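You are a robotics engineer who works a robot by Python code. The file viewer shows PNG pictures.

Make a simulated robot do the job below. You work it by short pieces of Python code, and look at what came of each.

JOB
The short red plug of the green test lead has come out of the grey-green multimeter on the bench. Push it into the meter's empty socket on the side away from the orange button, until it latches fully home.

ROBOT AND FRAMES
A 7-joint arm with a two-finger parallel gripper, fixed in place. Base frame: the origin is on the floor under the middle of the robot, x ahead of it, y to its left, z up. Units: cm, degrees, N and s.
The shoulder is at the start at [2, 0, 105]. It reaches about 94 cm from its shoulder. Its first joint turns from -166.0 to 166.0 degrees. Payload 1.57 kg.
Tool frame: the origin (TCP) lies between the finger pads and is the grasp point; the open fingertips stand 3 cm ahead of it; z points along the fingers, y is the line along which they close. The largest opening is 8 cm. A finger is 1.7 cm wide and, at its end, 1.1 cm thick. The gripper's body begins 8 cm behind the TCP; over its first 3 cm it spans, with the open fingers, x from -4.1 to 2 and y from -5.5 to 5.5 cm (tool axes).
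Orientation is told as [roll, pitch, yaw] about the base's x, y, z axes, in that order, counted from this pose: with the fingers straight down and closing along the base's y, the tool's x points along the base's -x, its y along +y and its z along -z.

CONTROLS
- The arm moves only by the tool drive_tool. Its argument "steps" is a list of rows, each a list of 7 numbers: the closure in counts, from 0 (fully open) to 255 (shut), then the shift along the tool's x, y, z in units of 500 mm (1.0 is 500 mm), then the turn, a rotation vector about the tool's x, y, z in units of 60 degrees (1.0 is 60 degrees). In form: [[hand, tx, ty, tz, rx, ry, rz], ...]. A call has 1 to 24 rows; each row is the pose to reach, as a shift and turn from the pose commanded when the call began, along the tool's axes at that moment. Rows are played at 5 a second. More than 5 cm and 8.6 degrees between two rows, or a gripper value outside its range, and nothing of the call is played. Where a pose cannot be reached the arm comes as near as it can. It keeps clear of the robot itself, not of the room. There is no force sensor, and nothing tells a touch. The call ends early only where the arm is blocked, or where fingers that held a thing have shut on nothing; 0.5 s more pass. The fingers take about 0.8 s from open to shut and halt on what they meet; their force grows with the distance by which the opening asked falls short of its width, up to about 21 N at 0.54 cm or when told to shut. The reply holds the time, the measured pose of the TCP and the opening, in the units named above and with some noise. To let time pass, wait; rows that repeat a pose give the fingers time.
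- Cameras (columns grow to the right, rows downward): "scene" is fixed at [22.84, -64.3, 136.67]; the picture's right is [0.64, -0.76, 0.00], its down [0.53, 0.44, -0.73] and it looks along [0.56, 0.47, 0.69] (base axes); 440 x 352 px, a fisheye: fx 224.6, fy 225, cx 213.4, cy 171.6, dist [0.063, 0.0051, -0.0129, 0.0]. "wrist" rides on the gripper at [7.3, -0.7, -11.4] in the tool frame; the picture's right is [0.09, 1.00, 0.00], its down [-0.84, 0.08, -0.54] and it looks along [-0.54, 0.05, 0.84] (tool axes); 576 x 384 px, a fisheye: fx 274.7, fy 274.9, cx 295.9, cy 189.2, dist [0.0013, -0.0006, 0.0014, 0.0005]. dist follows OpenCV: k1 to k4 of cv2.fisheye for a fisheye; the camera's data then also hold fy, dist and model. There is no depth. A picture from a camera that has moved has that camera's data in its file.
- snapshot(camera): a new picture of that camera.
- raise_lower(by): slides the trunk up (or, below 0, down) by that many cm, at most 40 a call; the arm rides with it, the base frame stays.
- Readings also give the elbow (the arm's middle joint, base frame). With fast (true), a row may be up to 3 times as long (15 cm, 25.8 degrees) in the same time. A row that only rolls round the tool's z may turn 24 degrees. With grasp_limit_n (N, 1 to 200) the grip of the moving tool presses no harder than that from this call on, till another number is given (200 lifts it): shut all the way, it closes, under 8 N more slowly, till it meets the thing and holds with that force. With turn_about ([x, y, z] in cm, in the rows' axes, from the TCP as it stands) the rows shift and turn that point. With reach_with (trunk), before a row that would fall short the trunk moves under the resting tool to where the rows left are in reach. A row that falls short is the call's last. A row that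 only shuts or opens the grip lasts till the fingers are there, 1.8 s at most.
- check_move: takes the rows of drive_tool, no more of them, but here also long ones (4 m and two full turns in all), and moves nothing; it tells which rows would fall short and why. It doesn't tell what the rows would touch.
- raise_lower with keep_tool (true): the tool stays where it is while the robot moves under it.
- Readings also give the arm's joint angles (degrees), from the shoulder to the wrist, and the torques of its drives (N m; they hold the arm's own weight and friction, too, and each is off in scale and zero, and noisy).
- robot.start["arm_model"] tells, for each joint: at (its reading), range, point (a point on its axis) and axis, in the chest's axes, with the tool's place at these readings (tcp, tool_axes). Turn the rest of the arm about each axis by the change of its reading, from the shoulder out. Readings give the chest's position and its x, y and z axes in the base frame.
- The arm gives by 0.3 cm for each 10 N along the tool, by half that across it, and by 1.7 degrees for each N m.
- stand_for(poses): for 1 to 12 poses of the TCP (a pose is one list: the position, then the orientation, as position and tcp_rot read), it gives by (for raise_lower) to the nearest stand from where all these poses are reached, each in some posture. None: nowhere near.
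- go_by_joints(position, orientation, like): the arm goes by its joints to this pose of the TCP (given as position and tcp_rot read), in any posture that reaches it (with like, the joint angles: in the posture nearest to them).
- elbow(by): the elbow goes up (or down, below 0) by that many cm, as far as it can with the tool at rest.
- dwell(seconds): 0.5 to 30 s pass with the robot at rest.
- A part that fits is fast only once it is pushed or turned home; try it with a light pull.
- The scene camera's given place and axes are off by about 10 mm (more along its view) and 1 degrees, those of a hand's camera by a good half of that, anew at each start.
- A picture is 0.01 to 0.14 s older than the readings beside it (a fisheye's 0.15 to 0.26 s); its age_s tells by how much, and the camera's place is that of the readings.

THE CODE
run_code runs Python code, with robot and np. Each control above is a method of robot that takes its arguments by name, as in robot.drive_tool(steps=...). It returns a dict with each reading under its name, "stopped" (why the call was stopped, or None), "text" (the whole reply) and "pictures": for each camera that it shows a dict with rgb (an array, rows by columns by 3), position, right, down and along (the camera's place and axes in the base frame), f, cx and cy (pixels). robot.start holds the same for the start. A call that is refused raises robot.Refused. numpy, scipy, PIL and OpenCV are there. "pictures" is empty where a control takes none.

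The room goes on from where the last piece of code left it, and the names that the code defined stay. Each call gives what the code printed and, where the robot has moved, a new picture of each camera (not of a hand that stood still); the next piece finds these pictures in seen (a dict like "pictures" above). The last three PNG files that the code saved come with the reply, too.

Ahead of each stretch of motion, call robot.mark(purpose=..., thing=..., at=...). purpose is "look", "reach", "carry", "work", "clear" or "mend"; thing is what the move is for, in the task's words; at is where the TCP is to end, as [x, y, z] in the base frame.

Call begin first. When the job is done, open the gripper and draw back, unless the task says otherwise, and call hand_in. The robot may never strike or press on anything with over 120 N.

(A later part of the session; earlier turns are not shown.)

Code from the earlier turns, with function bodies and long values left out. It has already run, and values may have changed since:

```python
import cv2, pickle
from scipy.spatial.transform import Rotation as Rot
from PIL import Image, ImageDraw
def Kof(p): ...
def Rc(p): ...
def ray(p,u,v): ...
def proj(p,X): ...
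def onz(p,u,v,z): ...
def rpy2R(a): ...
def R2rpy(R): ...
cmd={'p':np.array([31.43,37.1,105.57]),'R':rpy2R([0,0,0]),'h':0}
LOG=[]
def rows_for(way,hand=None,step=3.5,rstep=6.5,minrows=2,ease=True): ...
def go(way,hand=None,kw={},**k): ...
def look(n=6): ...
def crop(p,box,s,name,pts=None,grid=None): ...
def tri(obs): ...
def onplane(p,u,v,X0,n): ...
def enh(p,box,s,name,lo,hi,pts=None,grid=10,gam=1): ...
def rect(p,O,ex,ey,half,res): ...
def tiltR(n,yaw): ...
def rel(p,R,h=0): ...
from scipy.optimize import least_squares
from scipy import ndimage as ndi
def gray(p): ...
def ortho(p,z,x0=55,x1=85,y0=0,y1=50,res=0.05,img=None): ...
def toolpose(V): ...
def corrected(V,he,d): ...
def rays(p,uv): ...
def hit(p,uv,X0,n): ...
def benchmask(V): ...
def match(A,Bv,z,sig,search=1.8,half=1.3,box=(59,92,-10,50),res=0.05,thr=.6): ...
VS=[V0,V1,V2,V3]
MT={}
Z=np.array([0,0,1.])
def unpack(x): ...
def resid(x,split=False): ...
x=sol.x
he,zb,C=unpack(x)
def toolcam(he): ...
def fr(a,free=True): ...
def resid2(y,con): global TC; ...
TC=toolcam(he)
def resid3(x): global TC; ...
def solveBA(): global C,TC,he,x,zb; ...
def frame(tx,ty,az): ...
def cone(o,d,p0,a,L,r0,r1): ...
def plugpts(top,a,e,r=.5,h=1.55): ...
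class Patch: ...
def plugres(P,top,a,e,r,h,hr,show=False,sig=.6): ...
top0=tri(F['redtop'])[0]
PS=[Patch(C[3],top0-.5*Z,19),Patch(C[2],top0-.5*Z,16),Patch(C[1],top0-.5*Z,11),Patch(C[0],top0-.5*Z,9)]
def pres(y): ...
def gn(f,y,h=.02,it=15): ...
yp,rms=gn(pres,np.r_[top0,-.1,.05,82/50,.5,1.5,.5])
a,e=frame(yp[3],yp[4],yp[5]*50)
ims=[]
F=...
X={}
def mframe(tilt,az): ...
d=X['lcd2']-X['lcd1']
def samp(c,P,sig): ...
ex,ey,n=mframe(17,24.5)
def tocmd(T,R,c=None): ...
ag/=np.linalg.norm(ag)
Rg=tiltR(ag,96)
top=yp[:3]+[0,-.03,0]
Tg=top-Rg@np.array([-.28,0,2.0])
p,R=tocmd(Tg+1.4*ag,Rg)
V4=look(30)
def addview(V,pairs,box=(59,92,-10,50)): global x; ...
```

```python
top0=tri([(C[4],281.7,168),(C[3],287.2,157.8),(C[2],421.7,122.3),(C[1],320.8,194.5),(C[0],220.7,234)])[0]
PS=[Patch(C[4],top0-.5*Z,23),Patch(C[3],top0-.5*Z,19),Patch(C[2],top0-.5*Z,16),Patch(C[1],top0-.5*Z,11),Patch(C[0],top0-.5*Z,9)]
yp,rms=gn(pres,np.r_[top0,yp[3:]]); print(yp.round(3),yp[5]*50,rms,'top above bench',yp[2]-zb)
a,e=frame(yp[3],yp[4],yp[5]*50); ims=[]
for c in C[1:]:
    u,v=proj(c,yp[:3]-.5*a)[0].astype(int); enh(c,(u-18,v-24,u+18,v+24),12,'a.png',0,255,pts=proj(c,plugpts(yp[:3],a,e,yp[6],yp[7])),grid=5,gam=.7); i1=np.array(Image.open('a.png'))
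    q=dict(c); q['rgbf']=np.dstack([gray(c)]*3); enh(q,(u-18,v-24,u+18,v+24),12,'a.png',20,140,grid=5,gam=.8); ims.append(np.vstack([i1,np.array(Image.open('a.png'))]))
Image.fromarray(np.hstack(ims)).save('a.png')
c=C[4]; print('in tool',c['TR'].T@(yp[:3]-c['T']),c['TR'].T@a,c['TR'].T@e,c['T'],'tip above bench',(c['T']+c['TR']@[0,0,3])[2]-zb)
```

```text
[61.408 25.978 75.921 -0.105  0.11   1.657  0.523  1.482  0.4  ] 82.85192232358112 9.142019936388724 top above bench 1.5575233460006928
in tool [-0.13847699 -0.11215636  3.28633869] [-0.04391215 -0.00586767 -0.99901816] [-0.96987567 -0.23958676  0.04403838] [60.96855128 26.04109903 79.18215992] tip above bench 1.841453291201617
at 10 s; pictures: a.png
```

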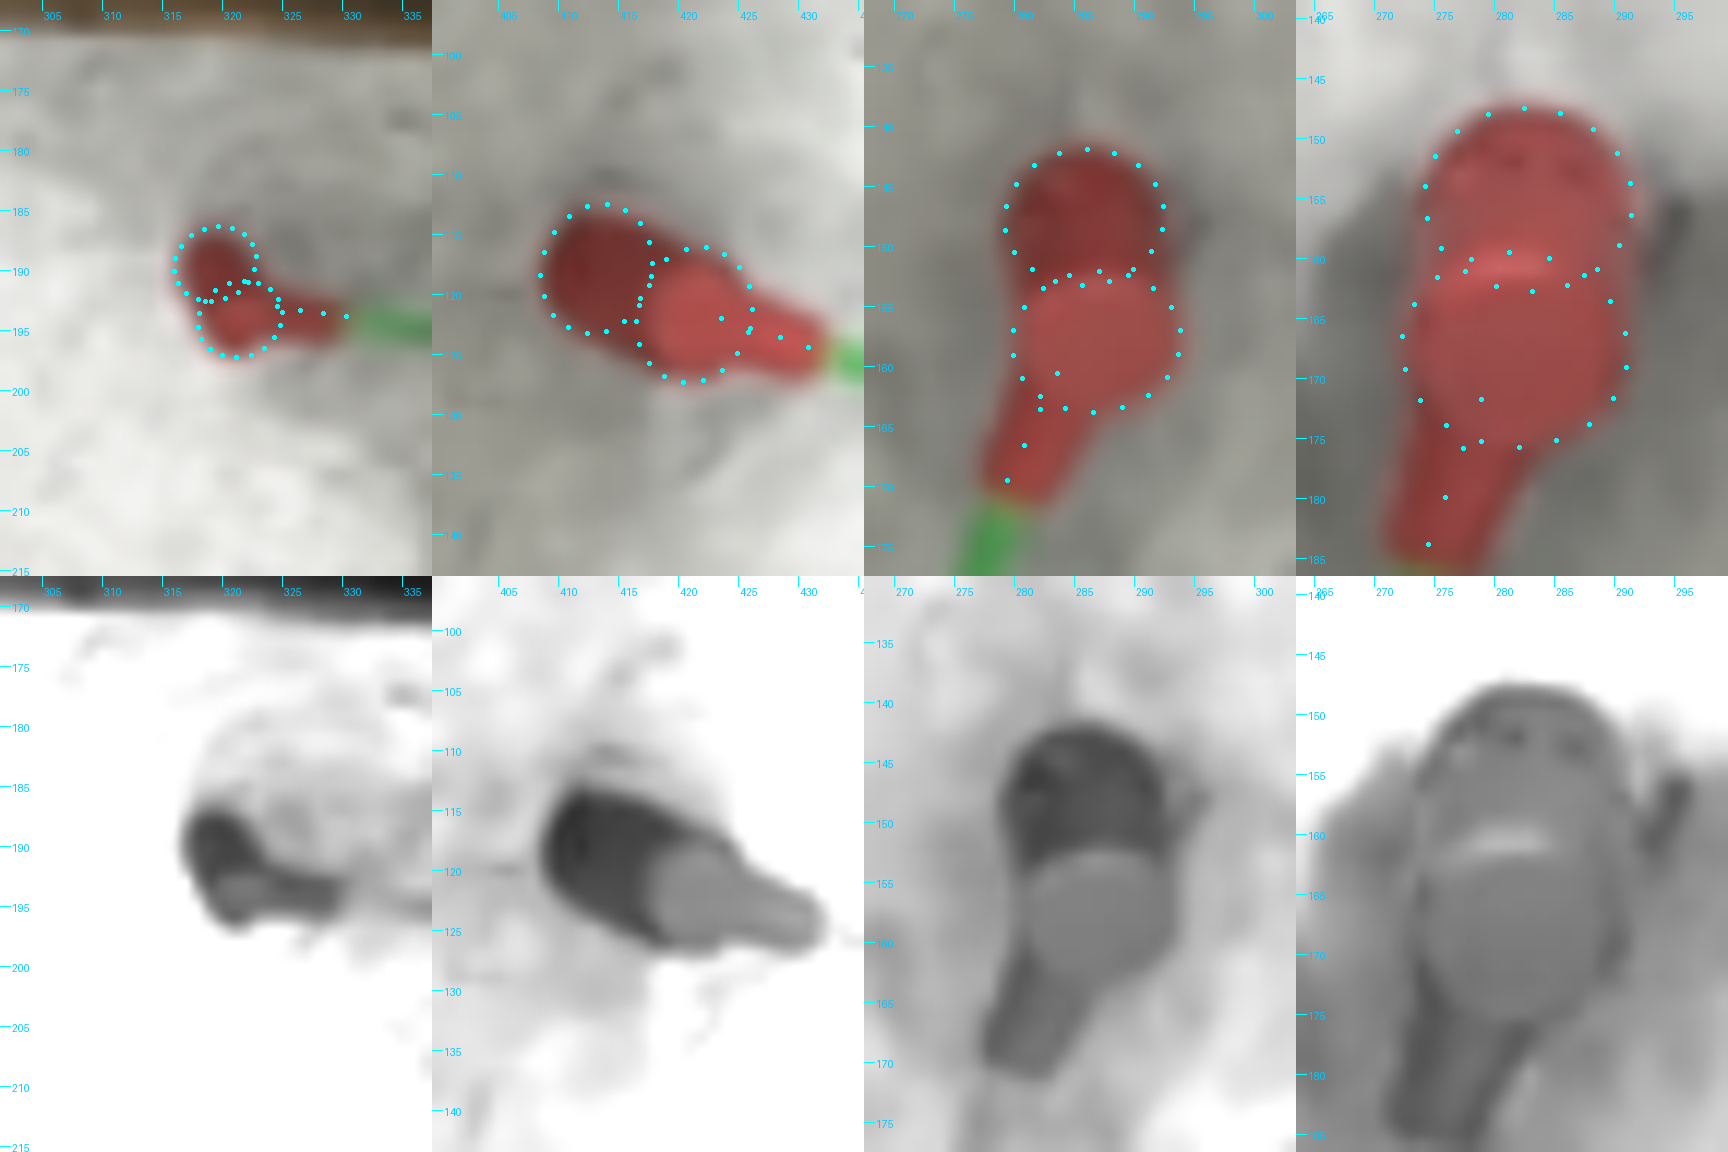

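```python
ag=np.array([-.10,.095,1]); ag/=np.linalg.norm(ag); Rg=tiltR(ag,95.5)
mid=yp[:3]-.5*a
Tg=mid-Rg@np.array([-.27,0,2.53])
p,R=tocmd(Tg,Rg); print(p,R2rpy(R))
rows=rows_for([(p,R)],step=.6); rows.append(list(rows[-1])); rows.append([255.]+rows[-1][1:])
r=robot.drive_tool(steps=rows); cmd.update(p=p,R=R,h=255); LOG.append((dict(cmd),r)); print(r['stopped'],r['text'])
V5=look(30); VS.append(V5); addview(V5,[(2,.06),(4,.05)])
crop(V5,(0,0,576,384),3,'a.png',grid=50)
enh(V5,(245,130,325,210),16,'b.png',0,220,gam=.8,pts=proj(C[5],plugpts(yp[:3],a,e,yp[6],yp[7])))
c=C[5]; print('in tool',c['TR'].T@(yp[:3]-c['T']),c['TR'].T@a,c['TR'].T@e,c['T'],'tip above bench',(c['T']+c['TR']@[0,0,3])[2]-zb)
```

```text
[60.99704861 26.03578257 78.25876142] [-4.99371239  6.02160291 94.94401679]
None time_s: 11.2
position: [61.09, 26.12, 78.12]
tcp_rot: [-5.0, 6.0, 94.9]
gripper_width: 0.9
joint angles: [-19.3, 62.7, 13.3, 65.0, -24.2, 52.8, -55.2]
joint torques: [-0.05, -20.22, 0.99, -6.37, -0.1, -0.1, 0.04]
elbow: [33.11, 11.86, 118.28]
joints allow a turn about the tool's z of: [260.0, -130.0]
trunk travel left (down, up): [-6.5, 5.0]
chest position: [-0.1, 0.03, 105.08]
chest axes: [[1.0, 0.0, 0.0], [0.0, 1.0, 0.0], [0.0, 0.0, 1.0]]
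2 5 102
4 5 191
BA 310 [-0.2   0.59  1.42 -0.38  0.26 -0.14] 74.41
[[-0.28  0.06  0.23  0.27  0.15  0.09]
 [-0.06  0.08 -0.17  0.09  0.1  -0.02]
 [-0.5   0.22  0.26  0.09  0.05 -0.05]
 [ 0.43 -0.13 -0.08  0.09 -0.08  0.  ]
 [ 0.23 -0.04 -0.09  0.12  0.   -0.02]
 [ 0.18 -0.19 -0.14  0.06 -0.07 -0.01]]
in tool [-0.24085491  0.0790325   2.05856275] [-0.0144347   0.00704344 -0.99987101] [-0.97559389 -0.21922432  0.01253993] [61.31064765 25.94340124 77.99256651] tip above bench 0.6065147349861917
at 11 s; pictures: scene, wrist, a.png, b.png
```

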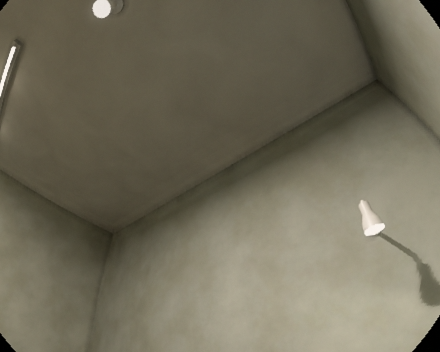

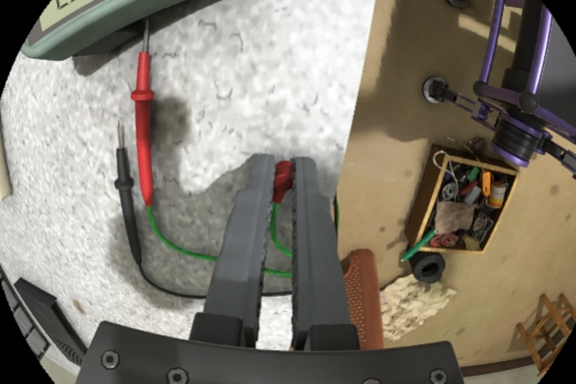

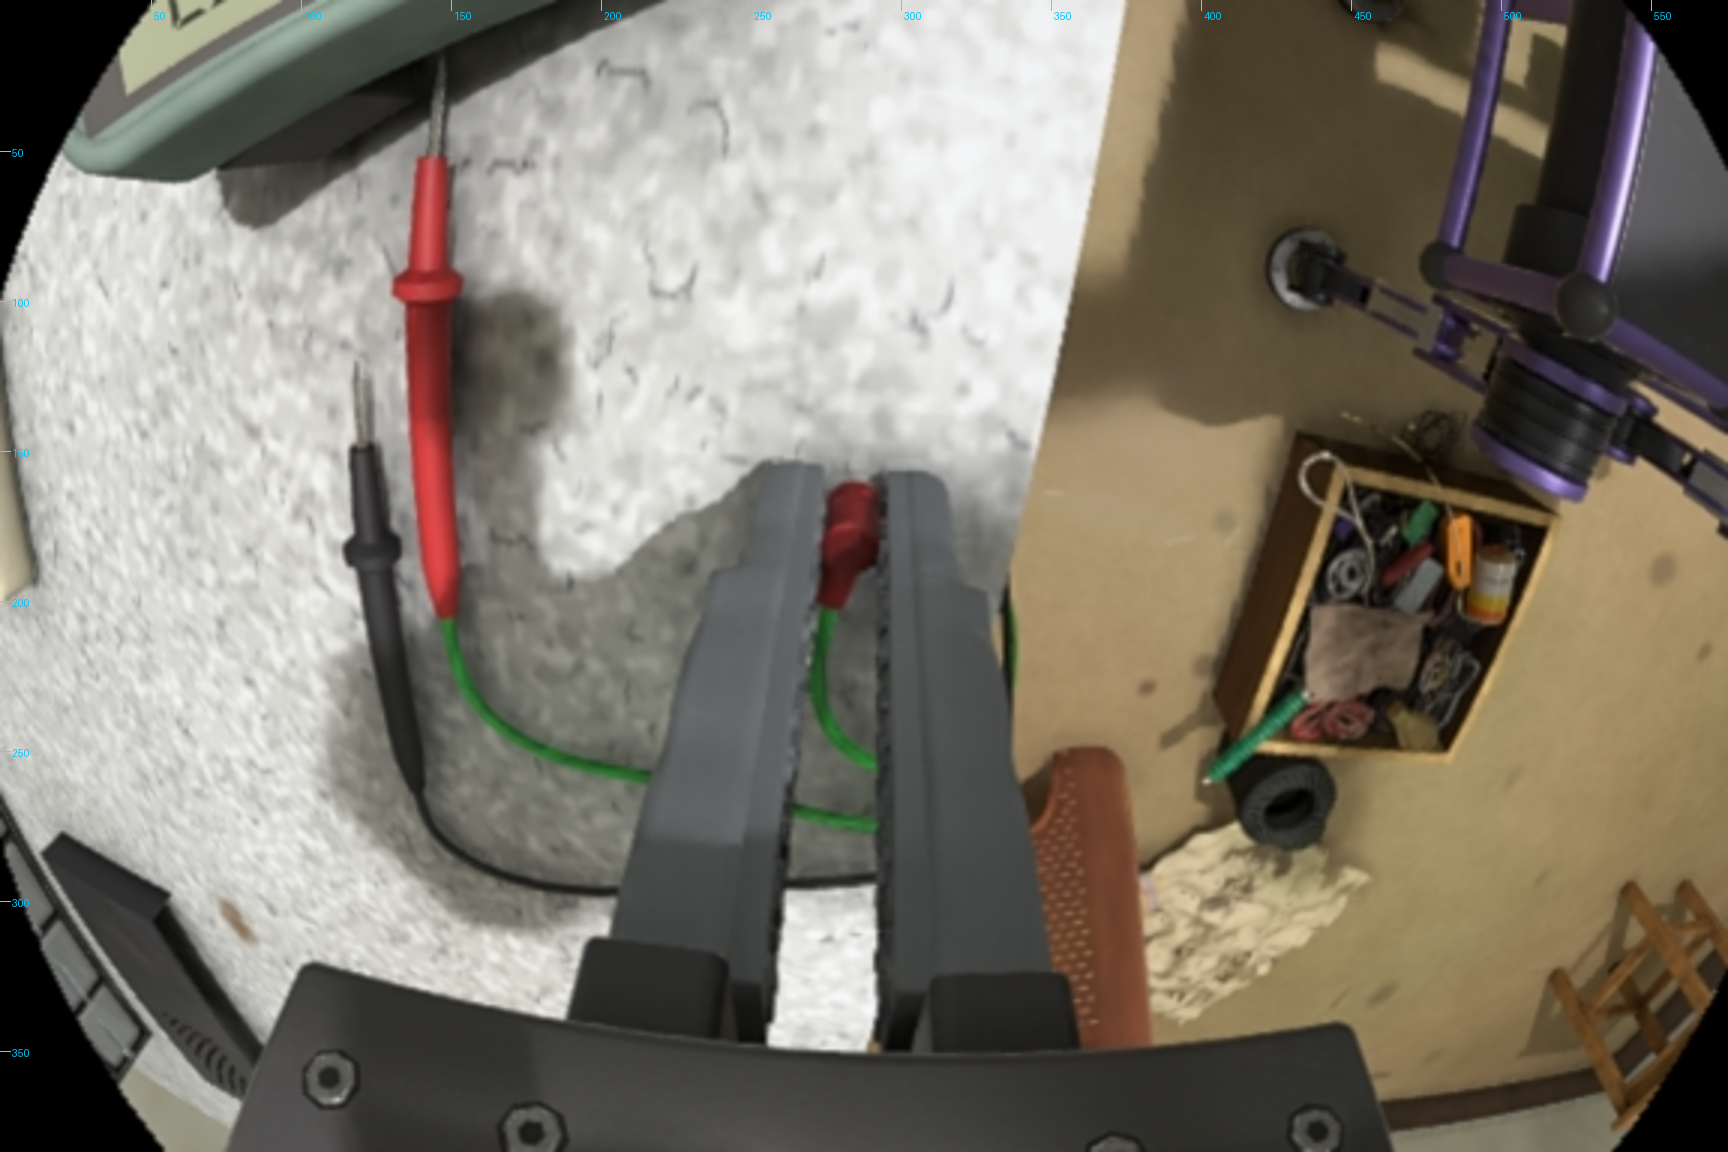

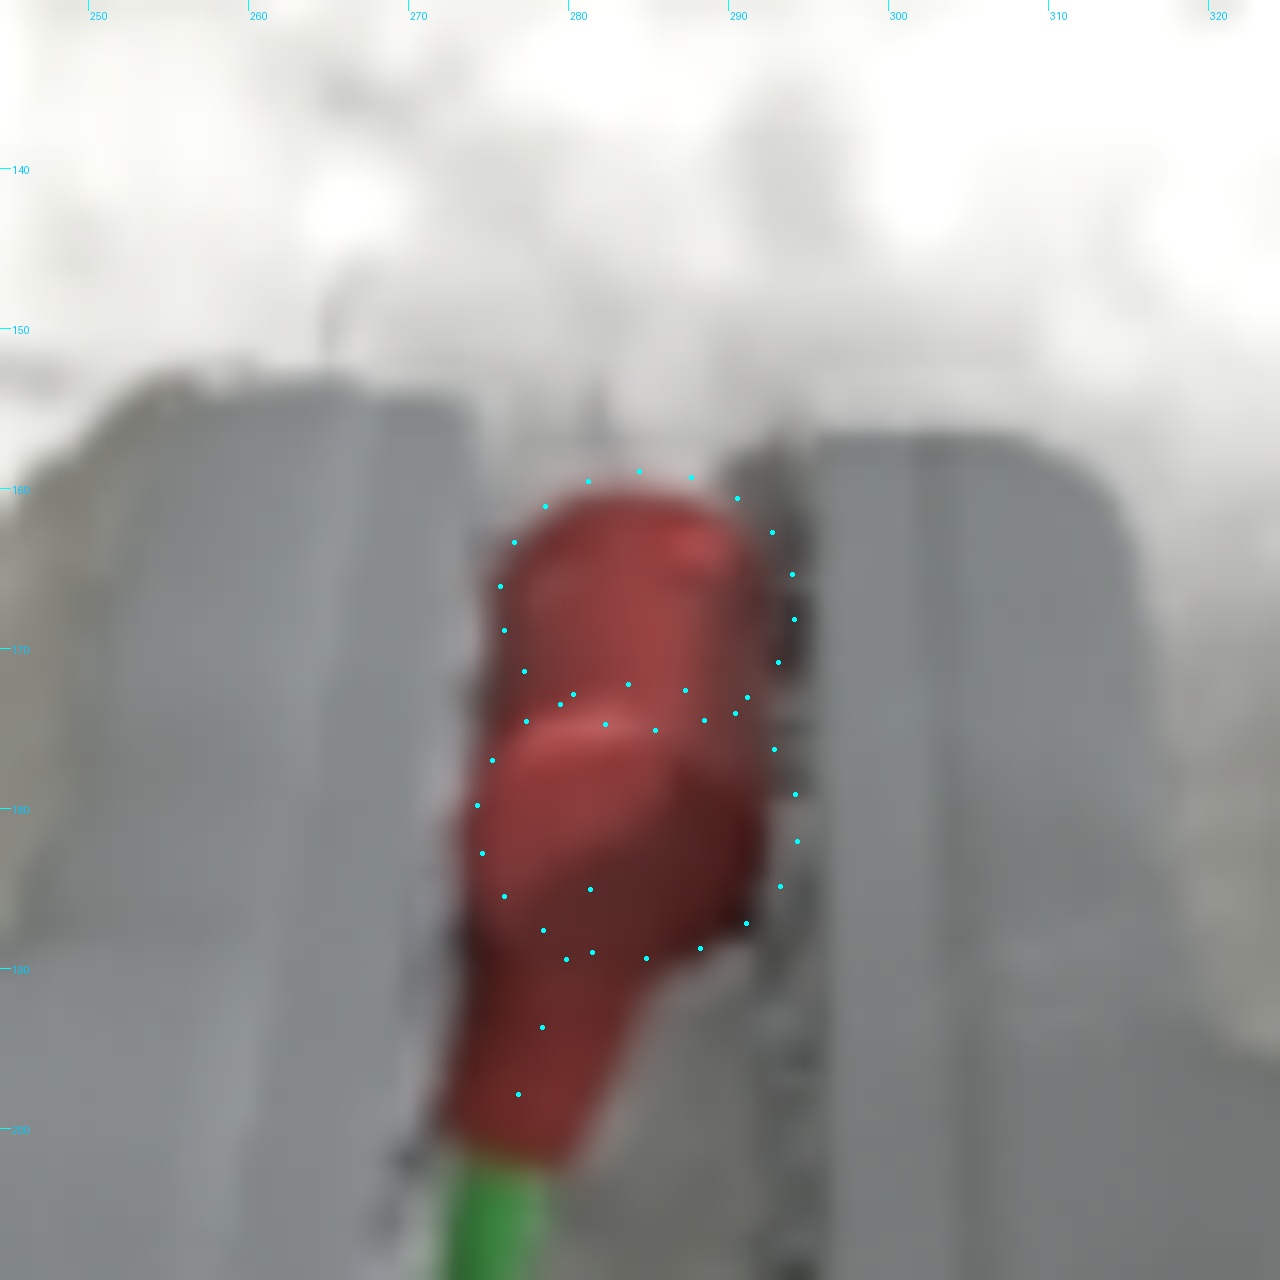

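```python
ex,ey,n=mframe(19,24.5)
S=tri([(C[2],253,162),(C[1],222,219.2)])[0]; print(S)
Ri=tiltR(n,95); PB=np.array([-.28,0,3.52])
Th=S+3.2*n-Ri@PB
p,R=tocmd(Th,Ri); print(p,R2rpy(R))
from scipy.spatial.transform import Slerp
sl=Slerp([0,1],Rot.from_matrix([cmd['R'],R]))
way=[(cmd['p']+[.2,-.8,4],sl(.1).as_matrix()),([62.8,20.5,85.3],sl(.5).as_matrix()),([63.7,14,85.3],sl(.9).as_matrix()),(p,R)]
robot.mark(purpose='carry',thing='short red plug of the green test lead',at=[float(v) for v in p])
r=go(way,step=1.6)
V6=look(30); VS.append(V6); addview(V6,[(1,.12),(2,.06),(3,.06),(4,.06)])
crop(V6,(0,0,576,384),3,'a.png',grid=50)
enh(V6,(245,115,325,210),14,'b.png',0,200,gam=.8,pts=proj(C[6],S))
```

```text
[65.9545398  11.64973743 77.75160237]
[63.67914839 10.55802259 84.34125258] [-18.00693741  -6.1681208   95.98888943]
16 rows; stopped: None
time_s: 14.8
position: [63.6, 10.65, 84.23]
tcp_rot: [-18.1, -5.9, 96.1]
gripper_width: 0.9
joint angles: [6.6, 47.4, 21.3, 89.3, -20.7, 28.4, -72.6]
joint torques: [-0.95, -17.61, 2.25, -6.39, 0.09, -0.3, 0.07]
elbow: [30.94, -1.89, 126.9]
joints allow a turn about the tool's z of: [300.0, -130.0]
trunk travel left (down, up): [-6.5, 5.0]
chest position: [-0.1, 0.03, 105.08]
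chest axes: [[1.0, 0.0, 0.0], [0.0, 1.0, 0.0], [0.0, 0.0, 1.0]]
cmd [63.68 10.56 84.34] [-18.   -6.2  96. ]
1 6 50
2 6 151
3 6 118
4 6 112
BA 444 [-0.2   0.58  1.42 -0.39  0.28 -0.14] 74.44
[[-0.31  0.12  0.32  0.23  0.19  0.05]
 [-0.07  0.07 -0.1   0.1   0.17 -0.01]
 [-0.52  0.21  0.3   0.1   0.11 -0.03]
 [ 0.41 -0.13 -0.04  0.12 -0.01  0.03]
 [ 0.2  -0.03 -0.05  0.15  0.05  0.  ]
 [ 0.15 -0.18 -0.1   0.08 -0.02  0.01]
 [ 0.15 -0.05 -0.32  0.09  0.02 -0.05]]
at 15 s; pictures: scene, wrist, a.png, b.png
```

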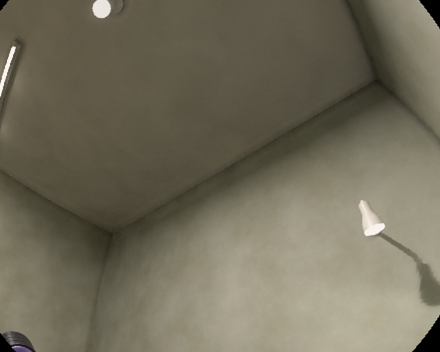

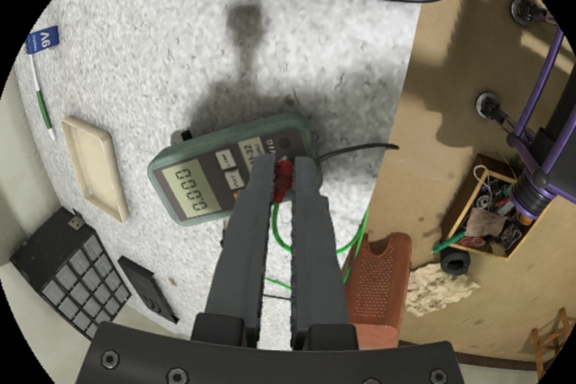

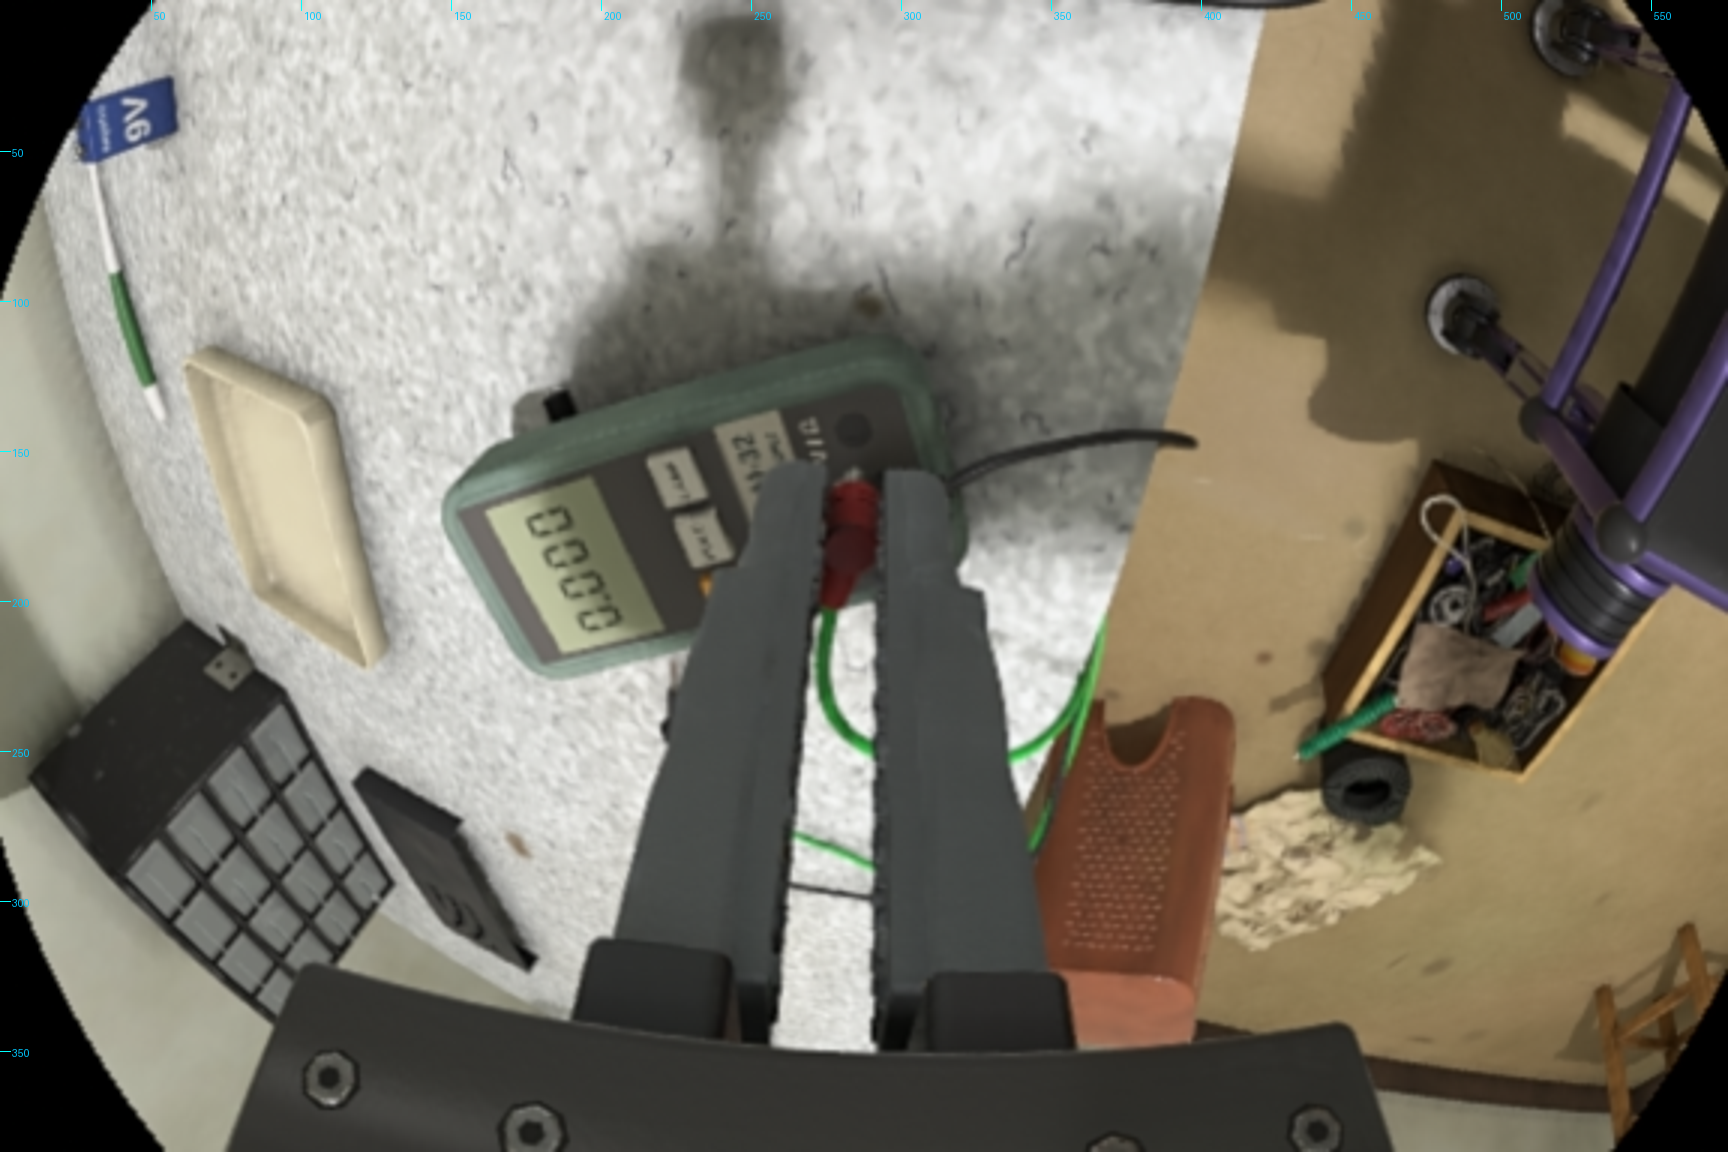

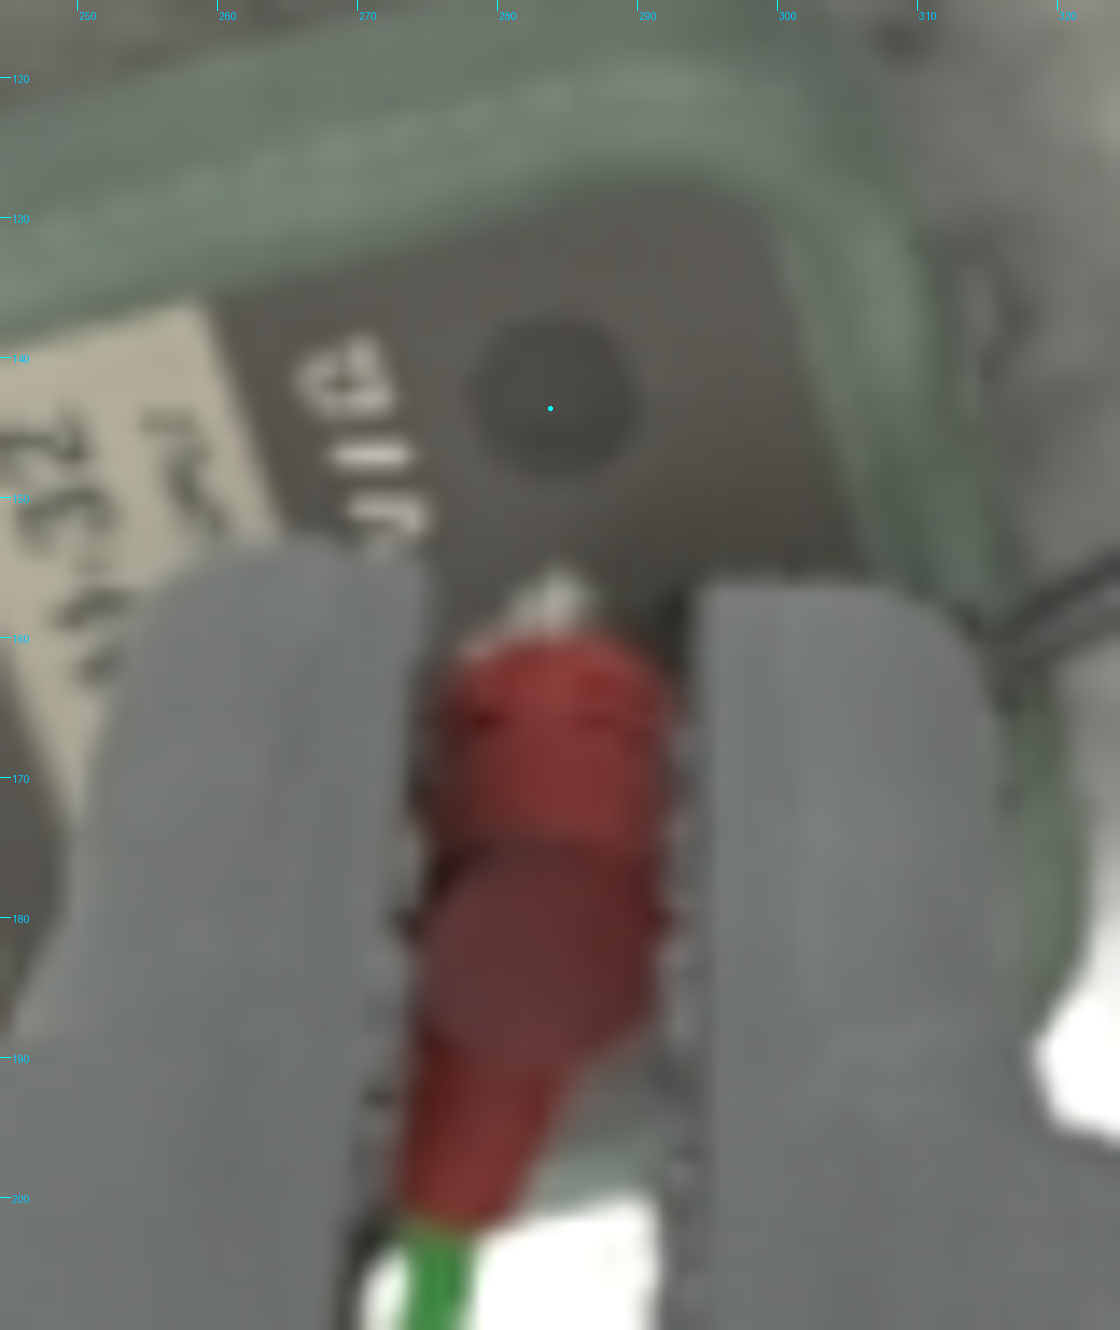

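```python
def fitdisc(c,u,v,r):
    h=int(r+3); u0,v0=int(round(u)),int(round(v)); g=gray(c)[v0-h:v0+h+1,u0-h:u0+h+1].astype(float); uu,vv=np.meshgrid(np.arange(u0-h,u0+h+1),np.arange(v0-h,v0+h+1))
    w=(np.hypot(uu-u,vv-v)<r+2.5)&(np.hypot(uu-u,vv-v)>r-3)
    def f(y):
        m=1/(1+np.exp((np.hypot((uu-y[0])/y[2],(vv-y[1])/y[3])-1)*r/.35)); X_=(uu-u)/r;Y_=(vv-v)/r
        A=np.stack([m,m*X_,m*Y_,X_*0+1,X_,Y_,X_**2,Y_**2,X_*Y_,X_**3],-1)[w]; b=np.log(g[w]); return A@np.linalg.lstsq(A,b,rcond=None)[0]-b
    return least_squares(f,[u,v,r,r]).x
d6=fitdisc(C[6],284,142.8,6); d2=fitdisc(C[2],253,162,5); print(d6,d2)
S,er=tri([(C[6],*d6[:2]),(C[2],253,162),(C[1],222,219.2)]); print(S,er, 'radius',d6[2]/274.7*np.linalg.norm(S-C[6]['position']))
Qs=[]
for name,uv,hw,hh,views in [('ohm',(254.5,173.3),.35,.28,[6]),('M32',(256,187),.55,.9,[6]),('dig',(313,238.5),.9,.8,[6]),('dig2',(294,244),.8,.7,[6]),('lamp',(268.5,209.5),.55,.4,[6])]:
    for j in views:
        best=[]
        Xc=onplane(C[2],*uv,S,n); gx,gy=np.meshgrid(np.arange(-hw,hw,.04),np.arange(-hh,hh,.04)); P=Xc+gx.reshape(-1,1)*ex+gy.reshape(-1,1)*ey
        ref=samp(C[2],P,0); o=C[2]['position']
        for s in np.arange(.95,1.05,.001): best.append((np.corrcoef(ref,samp(C[j],o+(P-o)*s,0))[0,1],s))
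        cc,s=max(best); Q=o+(Xc-o)*s; print(name,j,round(cc,3),Q.round(2),np.array([(Q-S)@v for v in(ex,ey,n)]).round(2))
im=np.hstack([rect(p,S-ex*1.5+ey*1,ex,-ey,4,0.01) for p in (C[2],C[6])])
Image.fromarray((np.clip(im/200,0,1)**.8*255).astype(np.uint8)).save('a.png')
enh(V6,(265,128,305,168),28,'b.png',30,100,grid=5)
crop(V6,(140,105,330,235),8,'c.png',grid=10)
```

```text
[284.03494978 142.88163985   6.06915247   5.78474255] [252.90311517 161.91283751   5.0106986    4.87654217]
[65.97672793 11.6303838  77.69587121] [array([-0.2,  0.1]), array([-0.1,  0. ]), array([ 0. , -0.1])] radius 0.408263089581275
ohm 6 0.87 [66.87 11.82 77.98] [ 0.2   0.94 -0.02]
M32 6 0.956 [67.98 12.01 78.35] [ 0.49  2.08 -0.02]
dig 6 0.666 [71.54 17.18 80.35] [-2.74  7.83  0.11]
dig2 6 0.681 [72.33 15.6  80.35] [-0.98  7.89  0.09]
lamp 6 0.887 [69.48 13.2  79.36] [0.03 4.17 0.33]
at 15 s; pictures: a.png, b.png, c.png
```

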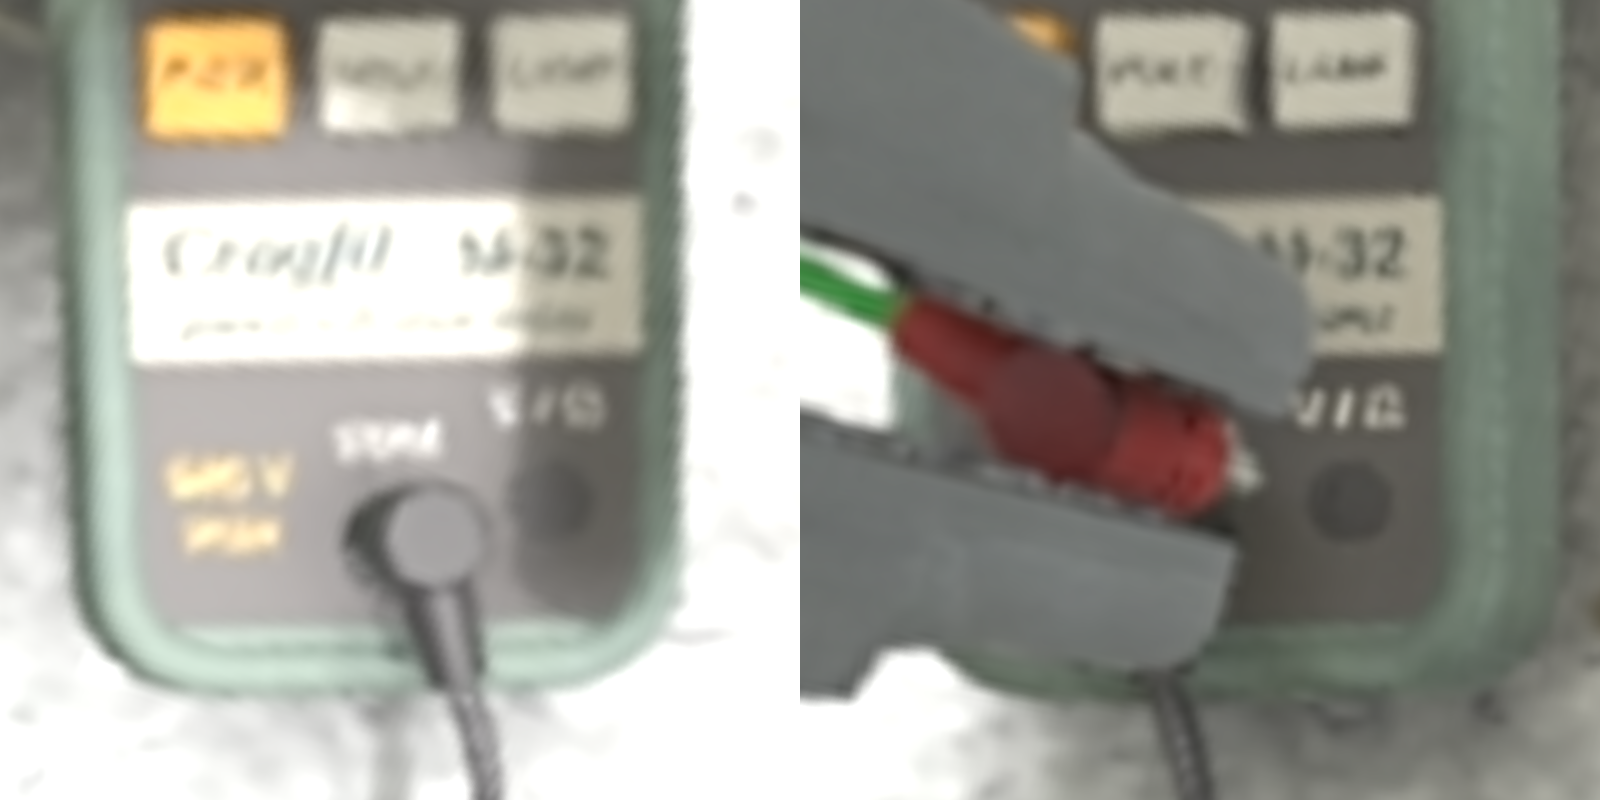

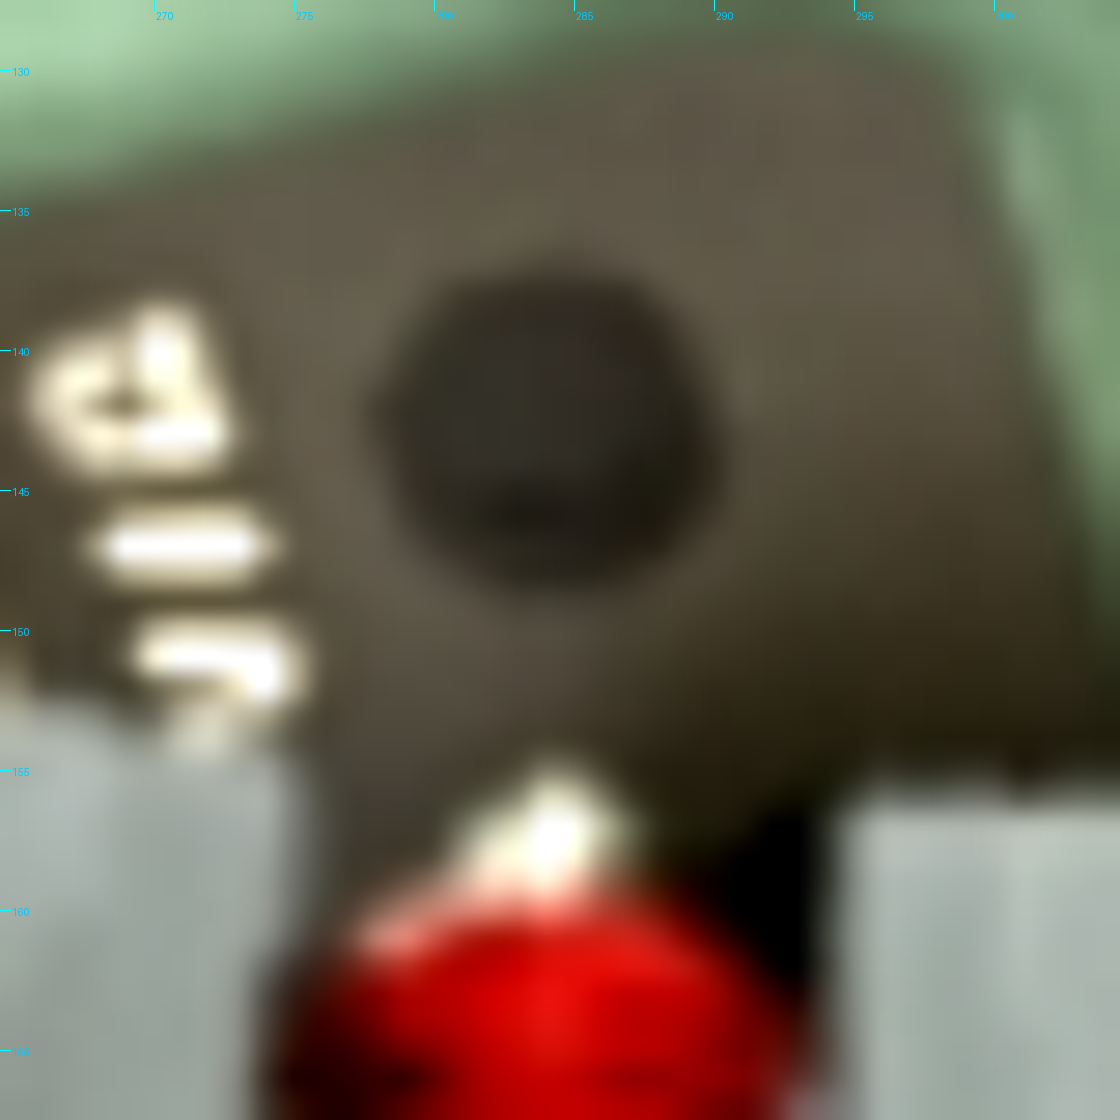

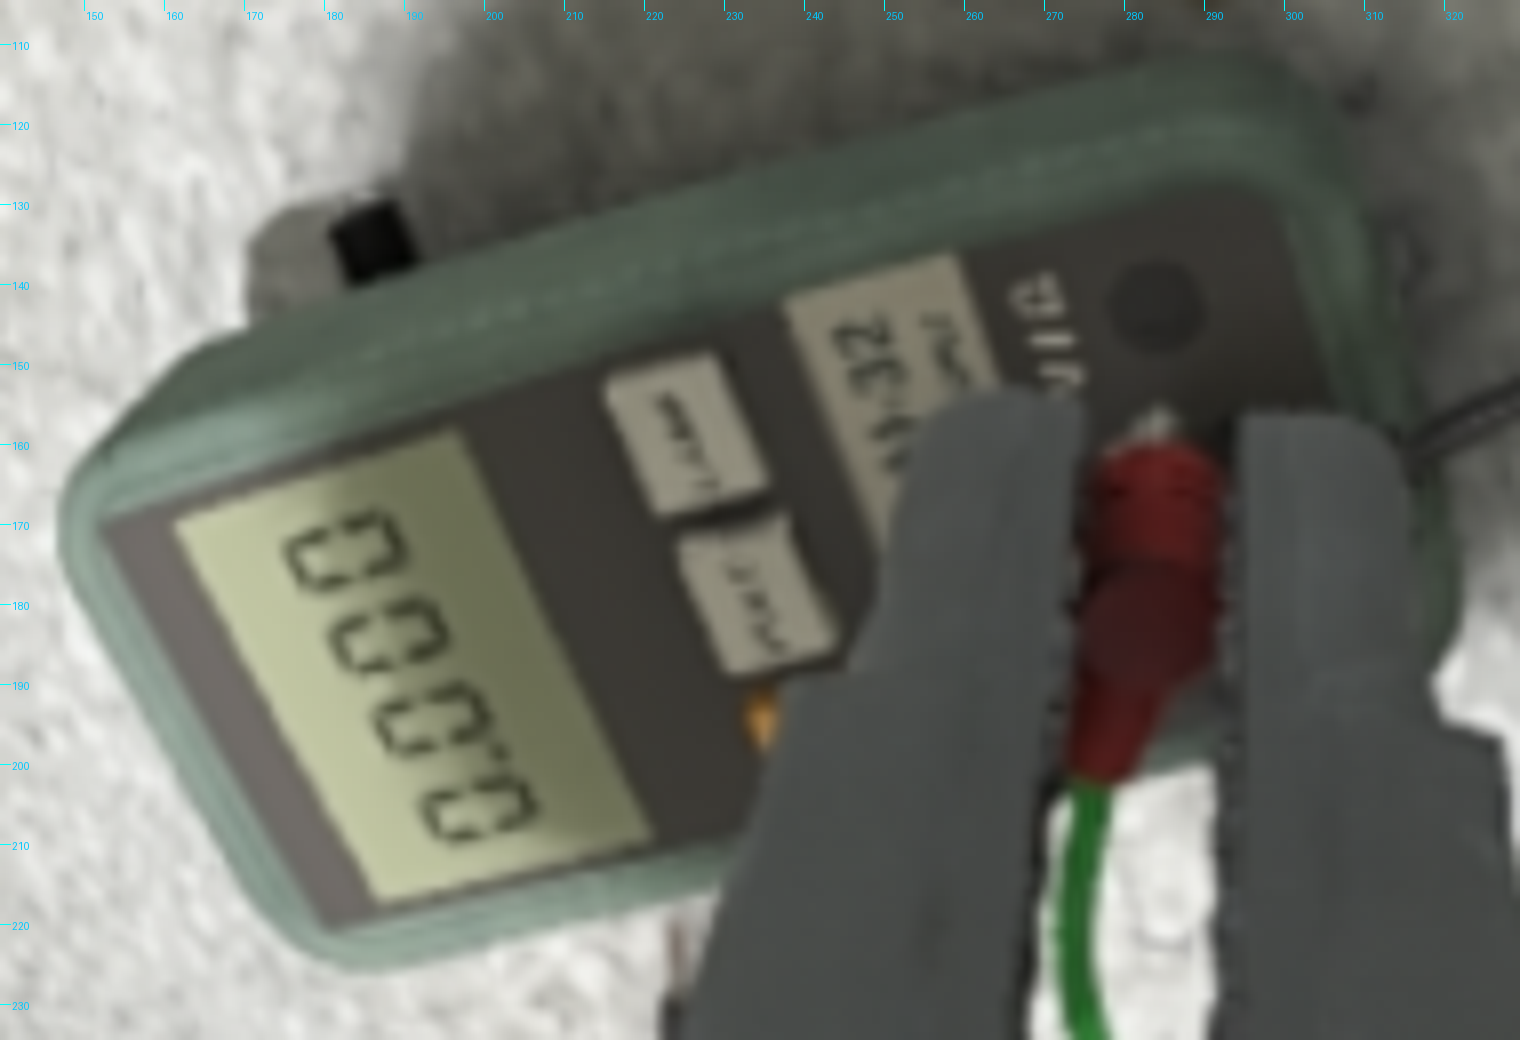

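```python
ims=[]
for c,(u,v) in zip((C[2],C[3],C[4],C[5],C[6]),((410,117),(286,142),(283,147),(284,160),(284,160))):
    g=gray(c); q=dict(c); q['rgbf']=np.dstack([g]*3); sub=g[v-14:v-1,u-10:u+6]
    enh(q,(u-14,v-18,u+14,v+14),13,'a.png',np.percentile(sub,8)-15,sub.max()+5,grid=5); i1=np.array(Image.open('a.png'))
    enh(c,(u-14,v-18,u+14,v+14),13,'a.png',0,255,grid=5); ims.append(np.vstack([i1,np.array(Image.open('a.png'))]))
Image.fromarray(np.hstack(ims)).save('a.png')
Os=[]
for c in (C[1],C[2],C[3],C[4],C[5],C[6]):
    o=ortho(c,zb,59,64,22,28,0.01); m=np.median(o[:,:250]); Os.append((o/m-.6)*400)
Image.fromarray(np.clip(np.vstack([np.hstack(Os[:3]),np.hstack(Os[3:])]),0,255).astype(np.uint8)).save('b.png')
```

```text
at 15 s; pictures: a.png, b.png
```

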